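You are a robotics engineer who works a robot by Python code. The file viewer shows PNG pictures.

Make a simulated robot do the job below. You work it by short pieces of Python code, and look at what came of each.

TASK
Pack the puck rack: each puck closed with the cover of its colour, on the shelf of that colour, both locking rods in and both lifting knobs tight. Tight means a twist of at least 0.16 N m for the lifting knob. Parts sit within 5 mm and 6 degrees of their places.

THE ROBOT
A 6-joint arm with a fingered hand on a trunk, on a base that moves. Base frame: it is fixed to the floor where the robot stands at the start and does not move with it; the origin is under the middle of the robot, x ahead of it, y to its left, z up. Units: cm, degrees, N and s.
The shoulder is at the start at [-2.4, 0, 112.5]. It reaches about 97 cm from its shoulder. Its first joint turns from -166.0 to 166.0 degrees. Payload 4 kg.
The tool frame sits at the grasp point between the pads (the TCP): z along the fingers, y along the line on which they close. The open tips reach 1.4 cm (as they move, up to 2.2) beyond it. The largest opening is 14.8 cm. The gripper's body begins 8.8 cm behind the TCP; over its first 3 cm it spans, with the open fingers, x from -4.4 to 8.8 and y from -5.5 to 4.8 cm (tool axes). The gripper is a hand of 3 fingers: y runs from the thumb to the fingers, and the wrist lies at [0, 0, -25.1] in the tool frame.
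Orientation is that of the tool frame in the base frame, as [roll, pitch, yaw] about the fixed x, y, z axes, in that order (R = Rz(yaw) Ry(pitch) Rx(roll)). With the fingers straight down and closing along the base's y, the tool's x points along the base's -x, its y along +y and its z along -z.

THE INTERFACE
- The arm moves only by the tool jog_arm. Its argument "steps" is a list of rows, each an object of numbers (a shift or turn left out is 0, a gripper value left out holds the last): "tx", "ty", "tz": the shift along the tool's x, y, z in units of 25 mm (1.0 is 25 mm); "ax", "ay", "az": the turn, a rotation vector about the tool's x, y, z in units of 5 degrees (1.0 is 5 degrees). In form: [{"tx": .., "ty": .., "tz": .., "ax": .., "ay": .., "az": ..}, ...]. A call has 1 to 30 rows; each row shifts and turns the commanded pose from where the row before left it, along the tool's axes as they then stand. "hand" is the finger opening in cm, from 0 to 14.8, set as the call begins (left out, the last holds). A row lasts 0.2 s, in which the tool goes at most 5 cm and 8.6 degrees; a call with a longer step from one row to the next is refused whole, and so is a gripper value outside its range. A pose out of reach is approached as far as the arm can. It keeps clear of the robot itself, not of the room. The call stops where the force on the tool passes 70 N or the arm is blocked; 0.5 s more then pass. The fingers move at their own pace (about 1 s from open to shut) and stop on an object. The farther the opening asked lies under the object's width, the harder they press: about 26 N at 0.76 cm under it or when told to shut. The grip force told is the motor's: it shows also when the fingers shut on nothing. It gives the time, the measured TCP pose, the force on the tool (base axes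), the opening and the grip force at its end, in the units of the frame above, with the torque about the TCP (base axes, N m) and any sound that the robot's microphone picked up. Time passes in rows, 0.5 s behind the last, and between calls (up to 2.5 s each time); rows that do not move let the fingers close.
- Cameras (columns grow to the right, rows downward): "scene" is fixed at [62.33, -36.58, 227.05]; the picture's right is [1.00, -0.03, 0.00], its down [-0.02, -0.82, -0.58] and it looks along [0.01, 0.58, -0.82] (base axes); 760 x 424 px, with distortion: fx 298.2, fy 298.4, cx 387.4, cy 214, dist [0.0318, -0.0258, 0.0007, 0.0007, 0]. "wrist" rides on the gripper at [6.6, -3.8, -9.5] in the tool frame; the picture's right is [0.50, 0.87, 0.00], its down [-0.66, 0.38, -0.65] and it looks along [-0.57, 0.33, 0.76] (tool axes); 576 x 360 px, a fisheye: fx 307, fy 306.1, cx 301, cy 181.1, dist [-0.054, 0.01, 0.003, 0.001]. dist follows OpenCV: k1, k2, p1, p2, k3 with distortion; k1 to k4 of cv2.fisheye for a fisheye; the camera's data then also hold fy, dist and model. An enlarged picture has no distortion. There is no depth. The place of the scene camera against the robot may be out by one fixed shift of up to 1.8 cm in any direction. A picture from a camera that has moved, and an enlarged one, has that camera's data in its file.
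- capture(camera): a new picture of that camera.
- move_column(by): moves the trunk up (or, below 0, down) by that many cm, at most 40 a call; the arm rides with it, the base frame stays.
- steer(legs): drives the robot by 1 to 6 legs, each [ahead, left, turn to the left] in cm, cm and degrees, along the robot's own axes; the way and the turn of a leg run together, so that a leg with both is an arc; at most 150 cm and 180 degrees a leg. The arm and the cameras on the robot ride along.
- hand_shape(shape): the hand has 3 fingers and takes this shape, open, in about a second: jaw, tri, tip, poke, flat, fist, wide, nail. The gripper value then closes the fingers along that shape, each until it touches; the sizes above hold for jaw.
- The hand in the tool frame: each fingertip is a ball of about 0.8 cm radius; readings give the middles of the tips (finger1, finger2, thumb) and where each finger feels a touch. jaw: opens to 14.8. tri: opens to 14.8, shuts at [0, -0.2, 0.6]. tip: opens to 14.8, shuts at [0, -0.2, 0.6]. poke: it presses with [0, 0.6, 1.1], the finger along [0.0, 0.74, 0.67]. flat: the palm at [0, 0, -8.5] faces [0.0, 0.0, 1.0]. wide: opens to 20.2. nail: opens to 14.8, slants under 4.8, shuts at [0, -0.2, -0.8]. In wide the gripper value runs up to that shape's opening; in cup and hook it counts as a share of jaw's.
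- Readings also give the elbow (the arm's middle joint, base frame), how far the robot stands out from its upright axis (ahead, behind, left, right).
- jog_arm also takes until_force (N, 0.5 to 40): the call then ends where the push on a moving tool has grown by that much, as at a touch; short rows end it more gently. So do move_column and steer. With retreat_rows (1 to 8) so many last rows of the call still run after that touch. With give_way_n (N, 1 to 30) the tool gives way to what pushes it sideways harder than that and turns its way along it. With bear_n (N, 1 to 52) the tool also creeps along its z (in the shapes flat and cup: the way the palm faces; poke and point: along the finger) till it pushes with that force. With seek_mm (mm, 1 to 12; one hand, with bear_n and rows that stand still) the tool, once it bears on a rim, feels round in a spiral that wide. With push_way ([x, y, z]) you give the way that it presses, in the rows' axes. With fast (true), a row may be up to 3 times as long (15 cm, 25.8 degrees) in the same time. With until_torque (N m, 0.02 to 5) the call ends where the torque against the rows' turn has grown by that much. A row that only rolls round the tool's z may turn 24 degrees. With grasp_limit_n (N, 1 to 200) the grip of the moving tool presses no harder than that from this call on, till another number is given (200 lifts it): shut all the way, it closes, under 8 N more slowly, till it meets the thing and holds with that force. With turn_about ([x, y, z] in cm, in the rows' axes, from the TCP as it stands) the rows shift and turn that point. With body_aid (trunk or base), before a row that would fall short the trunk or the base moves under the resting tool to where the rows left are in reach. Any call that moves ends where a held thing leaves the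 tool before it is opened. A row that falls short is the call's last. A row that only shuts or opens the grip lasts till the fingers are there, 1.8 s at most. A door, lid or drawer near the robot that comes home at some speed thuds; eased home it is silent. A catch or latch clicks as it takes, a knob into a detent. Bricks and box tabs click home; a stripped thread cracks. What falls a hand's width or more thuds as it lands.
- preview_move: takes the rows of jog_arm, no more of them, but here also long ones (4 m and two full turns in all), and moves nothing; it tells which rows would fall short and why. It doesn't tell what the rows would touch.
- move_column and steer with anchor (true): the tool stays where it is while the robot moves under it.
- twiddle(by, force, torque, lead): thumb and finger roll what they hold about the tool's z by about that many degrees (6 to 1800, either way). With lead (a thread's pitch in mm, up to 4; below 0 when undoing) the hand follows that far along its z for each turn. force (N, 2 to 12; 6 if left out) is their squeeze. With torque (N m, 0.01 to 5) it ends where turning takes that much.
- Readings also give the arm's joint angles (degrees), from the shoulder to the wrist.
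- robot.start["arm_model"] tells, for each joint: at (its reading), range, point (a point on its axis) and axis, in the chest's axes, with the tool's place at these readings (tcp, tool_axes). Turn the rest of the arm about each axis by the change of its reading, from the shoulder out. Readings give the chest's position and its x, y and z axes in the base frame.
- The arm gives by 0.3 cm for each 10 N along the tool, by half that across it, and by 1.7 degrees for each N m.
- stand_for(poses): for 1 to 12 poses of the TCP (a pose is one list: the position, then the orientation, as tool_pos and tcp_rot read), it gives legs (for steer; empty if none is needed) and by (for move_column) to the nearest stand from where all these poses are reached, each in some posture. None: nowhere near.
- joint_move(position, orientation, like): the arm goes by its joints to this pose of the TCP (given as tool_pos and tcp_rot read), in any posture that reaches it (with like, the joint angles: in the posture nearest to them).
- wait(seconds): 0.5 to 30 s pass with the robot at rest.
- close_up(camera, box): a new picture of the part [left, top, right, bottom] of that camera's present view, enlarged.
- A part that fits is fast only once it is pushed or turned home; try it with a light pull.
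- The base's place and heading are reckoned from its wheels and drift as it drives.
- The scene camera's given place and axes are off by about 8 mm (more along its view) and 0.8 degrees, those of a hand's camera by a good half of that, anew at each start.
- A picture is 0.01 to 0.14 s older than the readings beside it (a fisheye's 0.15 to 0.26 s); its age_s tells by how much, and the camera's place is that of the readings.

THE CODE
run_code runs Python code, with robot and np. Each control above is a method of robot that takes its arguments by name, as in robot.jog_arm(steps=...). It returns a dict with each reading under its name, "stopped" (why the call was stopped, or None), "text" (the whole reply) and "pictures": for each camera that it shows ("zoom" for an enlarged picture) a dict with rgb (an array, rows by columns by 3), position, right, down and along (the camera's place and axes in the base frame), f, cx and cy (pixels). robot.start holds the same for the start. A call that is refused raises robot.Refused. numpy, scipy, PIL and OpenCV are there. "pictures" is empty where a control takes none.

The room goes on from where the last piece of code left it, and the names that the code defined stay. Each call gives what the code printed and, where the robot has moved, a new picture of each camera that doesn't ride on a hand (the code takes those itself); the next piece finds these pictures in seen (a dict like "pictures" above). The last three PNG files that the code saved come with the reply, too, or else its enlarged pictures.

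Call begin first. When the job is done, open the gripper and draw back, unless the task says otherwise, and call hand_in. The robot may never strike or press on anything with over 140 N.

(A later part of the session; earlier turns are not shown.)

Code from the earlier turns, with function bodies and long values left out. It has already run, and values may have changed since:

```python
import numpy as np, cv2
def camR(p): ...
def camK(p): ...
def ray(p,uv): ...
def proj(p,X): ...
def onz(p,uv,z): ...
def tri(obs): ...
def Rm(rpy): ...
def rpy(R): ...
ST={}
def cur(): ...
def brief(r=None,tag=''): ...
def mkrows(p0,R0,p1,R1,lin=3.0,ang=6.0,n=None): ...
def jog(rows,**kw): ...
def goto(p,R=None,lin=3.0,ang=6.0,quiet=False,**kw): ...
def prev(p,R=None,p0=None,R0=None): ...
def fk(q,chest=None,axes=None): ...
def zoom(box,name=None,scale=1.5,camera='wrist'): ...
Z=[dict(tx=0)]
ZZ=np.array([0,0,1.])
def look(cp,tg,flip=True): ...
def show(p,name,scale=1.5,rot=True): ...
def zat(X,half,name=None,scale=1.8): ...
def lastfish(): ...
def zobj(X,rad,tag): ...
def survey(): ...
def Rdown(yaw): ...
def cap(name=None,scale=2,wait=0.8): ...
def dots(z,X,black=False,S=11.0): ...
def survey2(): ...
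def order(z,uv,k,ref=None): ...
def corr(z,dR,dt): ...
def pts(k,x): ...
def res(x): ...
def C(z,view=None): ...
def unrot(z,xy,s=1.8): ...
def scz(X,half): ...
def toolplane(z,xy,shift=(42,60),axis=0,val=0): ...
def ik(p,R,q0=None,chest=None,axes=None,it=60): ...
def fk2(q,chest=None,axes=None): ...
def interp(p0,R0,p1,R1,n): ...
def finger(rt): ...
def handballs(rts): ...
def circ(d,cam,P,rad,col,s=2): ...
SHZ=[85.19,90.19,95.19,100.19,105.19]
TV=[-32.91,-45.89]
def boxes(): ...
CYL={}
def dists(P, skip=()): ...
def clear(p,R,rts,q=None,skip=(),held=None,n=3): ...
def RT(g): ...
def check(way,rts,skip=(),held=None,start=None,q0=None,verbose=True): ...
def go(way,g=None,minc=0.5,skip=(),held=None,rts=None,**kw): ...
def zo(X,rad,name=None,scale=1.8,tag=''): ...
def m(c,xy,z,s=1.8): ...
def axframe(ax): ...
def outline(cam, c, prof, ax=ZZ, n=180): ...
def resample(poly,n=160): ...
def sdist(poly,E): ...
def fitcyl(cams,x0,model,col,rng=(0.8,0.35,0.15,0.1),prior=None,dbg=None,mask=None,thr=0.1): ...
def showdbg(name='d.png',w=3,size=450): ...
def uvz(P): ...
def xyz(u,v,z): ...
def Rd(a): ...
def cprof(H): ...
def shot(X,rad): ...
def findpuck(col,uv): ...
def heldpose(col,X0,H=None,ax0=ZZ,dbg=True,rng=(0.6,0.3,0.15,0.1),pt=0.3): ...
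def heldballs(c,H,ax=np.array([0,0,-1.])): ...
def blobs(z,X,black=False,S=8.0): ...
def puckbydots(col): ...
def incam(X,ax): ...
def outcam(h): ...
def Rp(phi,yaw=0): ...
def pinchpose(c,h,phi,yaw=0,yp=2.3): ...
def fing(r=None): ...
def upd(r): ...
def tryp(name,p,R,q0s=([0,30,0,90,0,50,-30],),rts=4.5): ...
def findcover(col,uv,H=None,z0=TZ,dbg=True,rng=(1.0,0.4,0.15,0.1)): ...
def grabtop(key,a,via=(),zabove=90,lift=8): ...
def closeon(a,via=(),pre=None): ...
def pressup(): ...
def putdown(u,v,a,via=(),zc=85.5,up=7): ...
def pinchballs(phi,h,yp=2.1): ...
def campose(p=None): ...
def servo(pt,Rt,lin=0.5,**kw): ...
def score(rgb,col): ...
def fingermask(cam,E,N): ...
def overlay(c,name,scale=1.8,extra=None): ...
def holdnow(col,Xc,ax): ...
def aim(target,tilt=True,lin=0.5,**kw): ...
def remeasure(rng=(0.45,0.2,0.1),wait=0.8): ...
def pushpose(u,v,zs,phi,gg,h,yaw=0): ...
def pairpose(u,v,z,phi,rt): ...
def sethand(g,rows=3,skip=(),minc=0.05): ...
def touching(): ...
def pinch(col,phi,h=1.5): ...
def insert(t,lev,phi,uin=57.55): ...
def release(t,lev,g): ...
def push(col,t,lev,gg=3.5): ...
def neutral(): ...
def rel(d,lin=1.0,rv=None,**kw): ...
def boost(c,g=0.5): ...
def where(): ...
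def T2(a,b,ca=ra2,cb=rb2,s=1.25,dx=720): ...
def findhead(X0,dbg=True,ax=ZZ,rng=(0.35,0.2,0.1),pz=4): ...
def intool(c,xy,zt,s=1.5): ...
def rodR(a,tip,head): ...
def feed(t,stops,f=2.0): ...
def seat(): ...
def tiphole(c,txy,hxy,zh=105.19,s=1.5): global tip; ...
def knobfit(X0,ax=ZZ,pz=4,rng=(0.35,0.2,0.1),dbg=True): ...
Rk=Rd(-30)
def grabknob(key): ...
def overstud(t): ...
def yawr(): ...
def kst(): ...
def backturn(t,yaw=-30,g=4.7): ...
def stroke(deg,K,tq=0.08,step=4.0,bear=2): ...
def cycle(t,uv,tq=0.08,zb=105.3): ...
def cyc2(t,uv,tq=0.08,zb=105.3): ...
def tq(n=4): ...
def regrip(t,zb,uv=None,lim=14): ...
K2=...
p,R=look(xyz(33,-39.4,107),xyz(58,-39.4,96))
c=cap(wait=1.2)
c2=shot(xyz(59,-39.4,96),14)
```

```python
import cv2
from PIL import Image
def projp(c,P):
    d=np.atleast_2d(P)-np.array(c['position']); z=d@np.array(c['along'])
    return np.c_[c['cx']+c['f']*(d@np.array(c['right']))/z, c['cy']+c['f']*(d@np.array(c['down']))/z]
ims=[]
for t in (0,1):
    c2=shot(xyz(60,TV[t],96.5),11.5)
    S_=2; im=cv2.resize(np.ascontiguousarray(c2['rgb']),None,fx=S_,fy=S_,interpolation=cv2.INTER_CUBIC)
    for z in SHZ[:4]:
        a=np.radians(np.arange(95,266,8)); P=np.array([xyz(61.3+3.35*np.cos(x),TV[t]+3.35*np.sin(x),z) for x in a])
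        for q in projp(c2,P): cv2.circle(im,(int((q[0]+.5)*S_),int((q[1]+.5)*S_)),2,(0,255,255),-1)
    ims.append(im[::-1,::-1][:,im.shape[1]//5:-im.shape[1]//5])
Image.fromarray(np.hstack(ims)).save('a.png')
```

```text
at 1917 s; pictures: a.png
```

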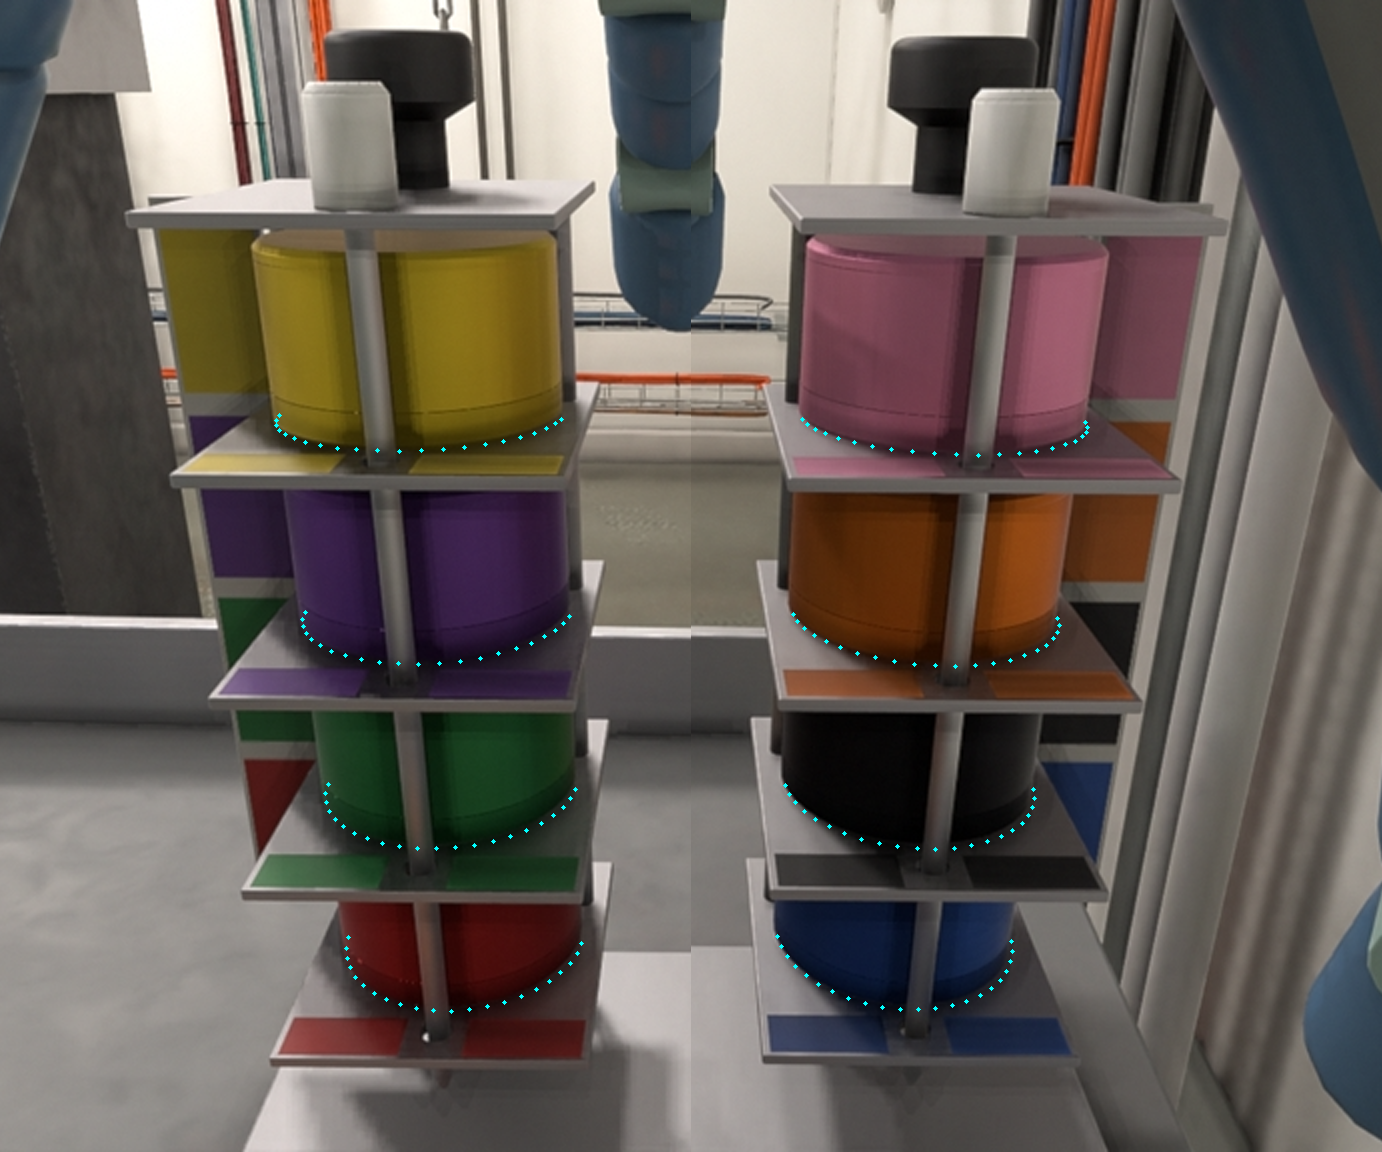

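```python
p,R=cur()
way=[(p+12*ZZ,R),(xyz(48,-28,122),Rk),(xyz(50,-8,122),Rk)]
check(way,RT(14.5))
go(way,minc=1.5)
c=cap(); show(c,'a.png',1.5); print(ST['text'])
```

```text
check: clear (4.41, 'shelf0_4', 'f1_l2') ikerr 0.00 jump 7 lim 11 |q6|min 41 q [-23. -16.   0. 110.  -3.  79. -58.]
t: 1922.7
tool_pos: [49.23, 10.91, 121.94]
tcp_rot: [-179.9, 0.0, 171.5]
wrist_force: [0.0, -0.5, -0.4]
mean force: [0.19, -0.16, 0.21]
torque: [0.01, 0.02, -0.02]
finger_gap: 14.48
grip_force: 0.0
shape: jaw
fingertips: [[7.0, 3.95, 0.55], [-7.03, 4.02, 0.62], [-0.03, -7.98, 0.63]]
joint angles: [-23.2, -16.1, 0.0, 110.3, -3.2, 78.7, -58.0]
elbow: [17.55, -2.55, 150.01]
trunk travel left (down, up): [-27.5, 4.2]
robot x, y, heading: [21.29, 0.27, -0.5]
stands out: [36.9, 27.8, 34.6, 26.0]
chest position: [15.68, 0.06, 113.03]
chest axes: [[0.9912, -0.0037, -0.1322], [0.0037, 1.0, 0.0], [0.1322, -0.0005, 0.9912]]
at 1923 s; pictures: scene, a.png
```

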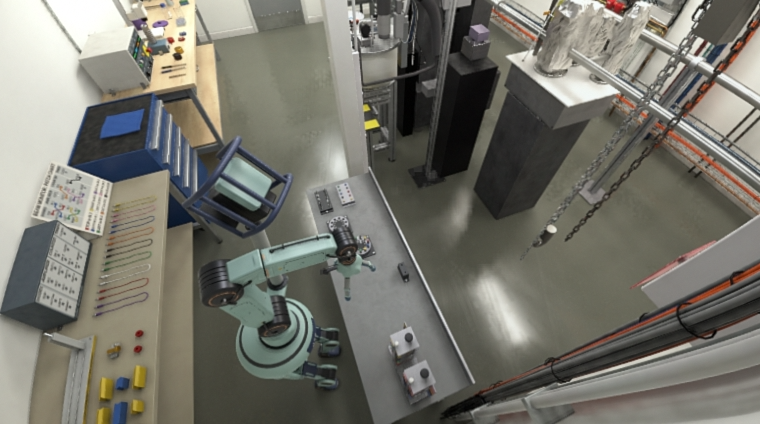

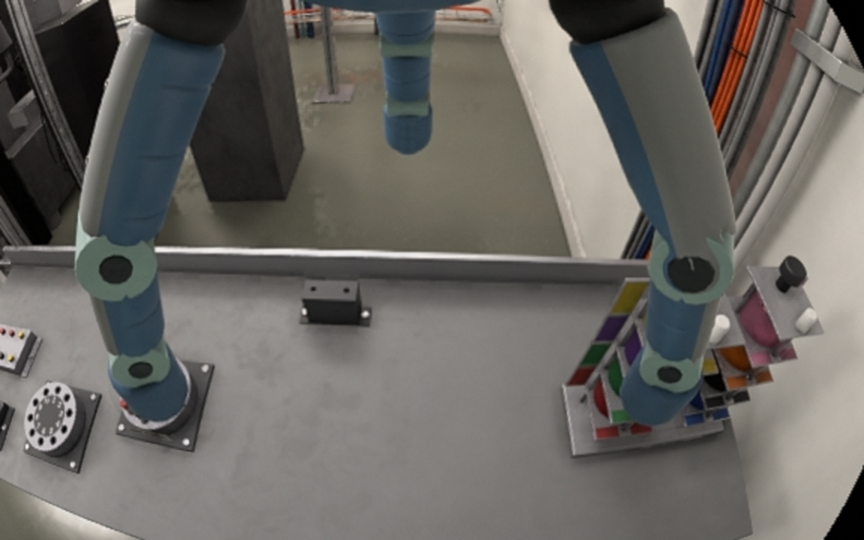

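Request:
hand_in()

```text
Handed in.
```

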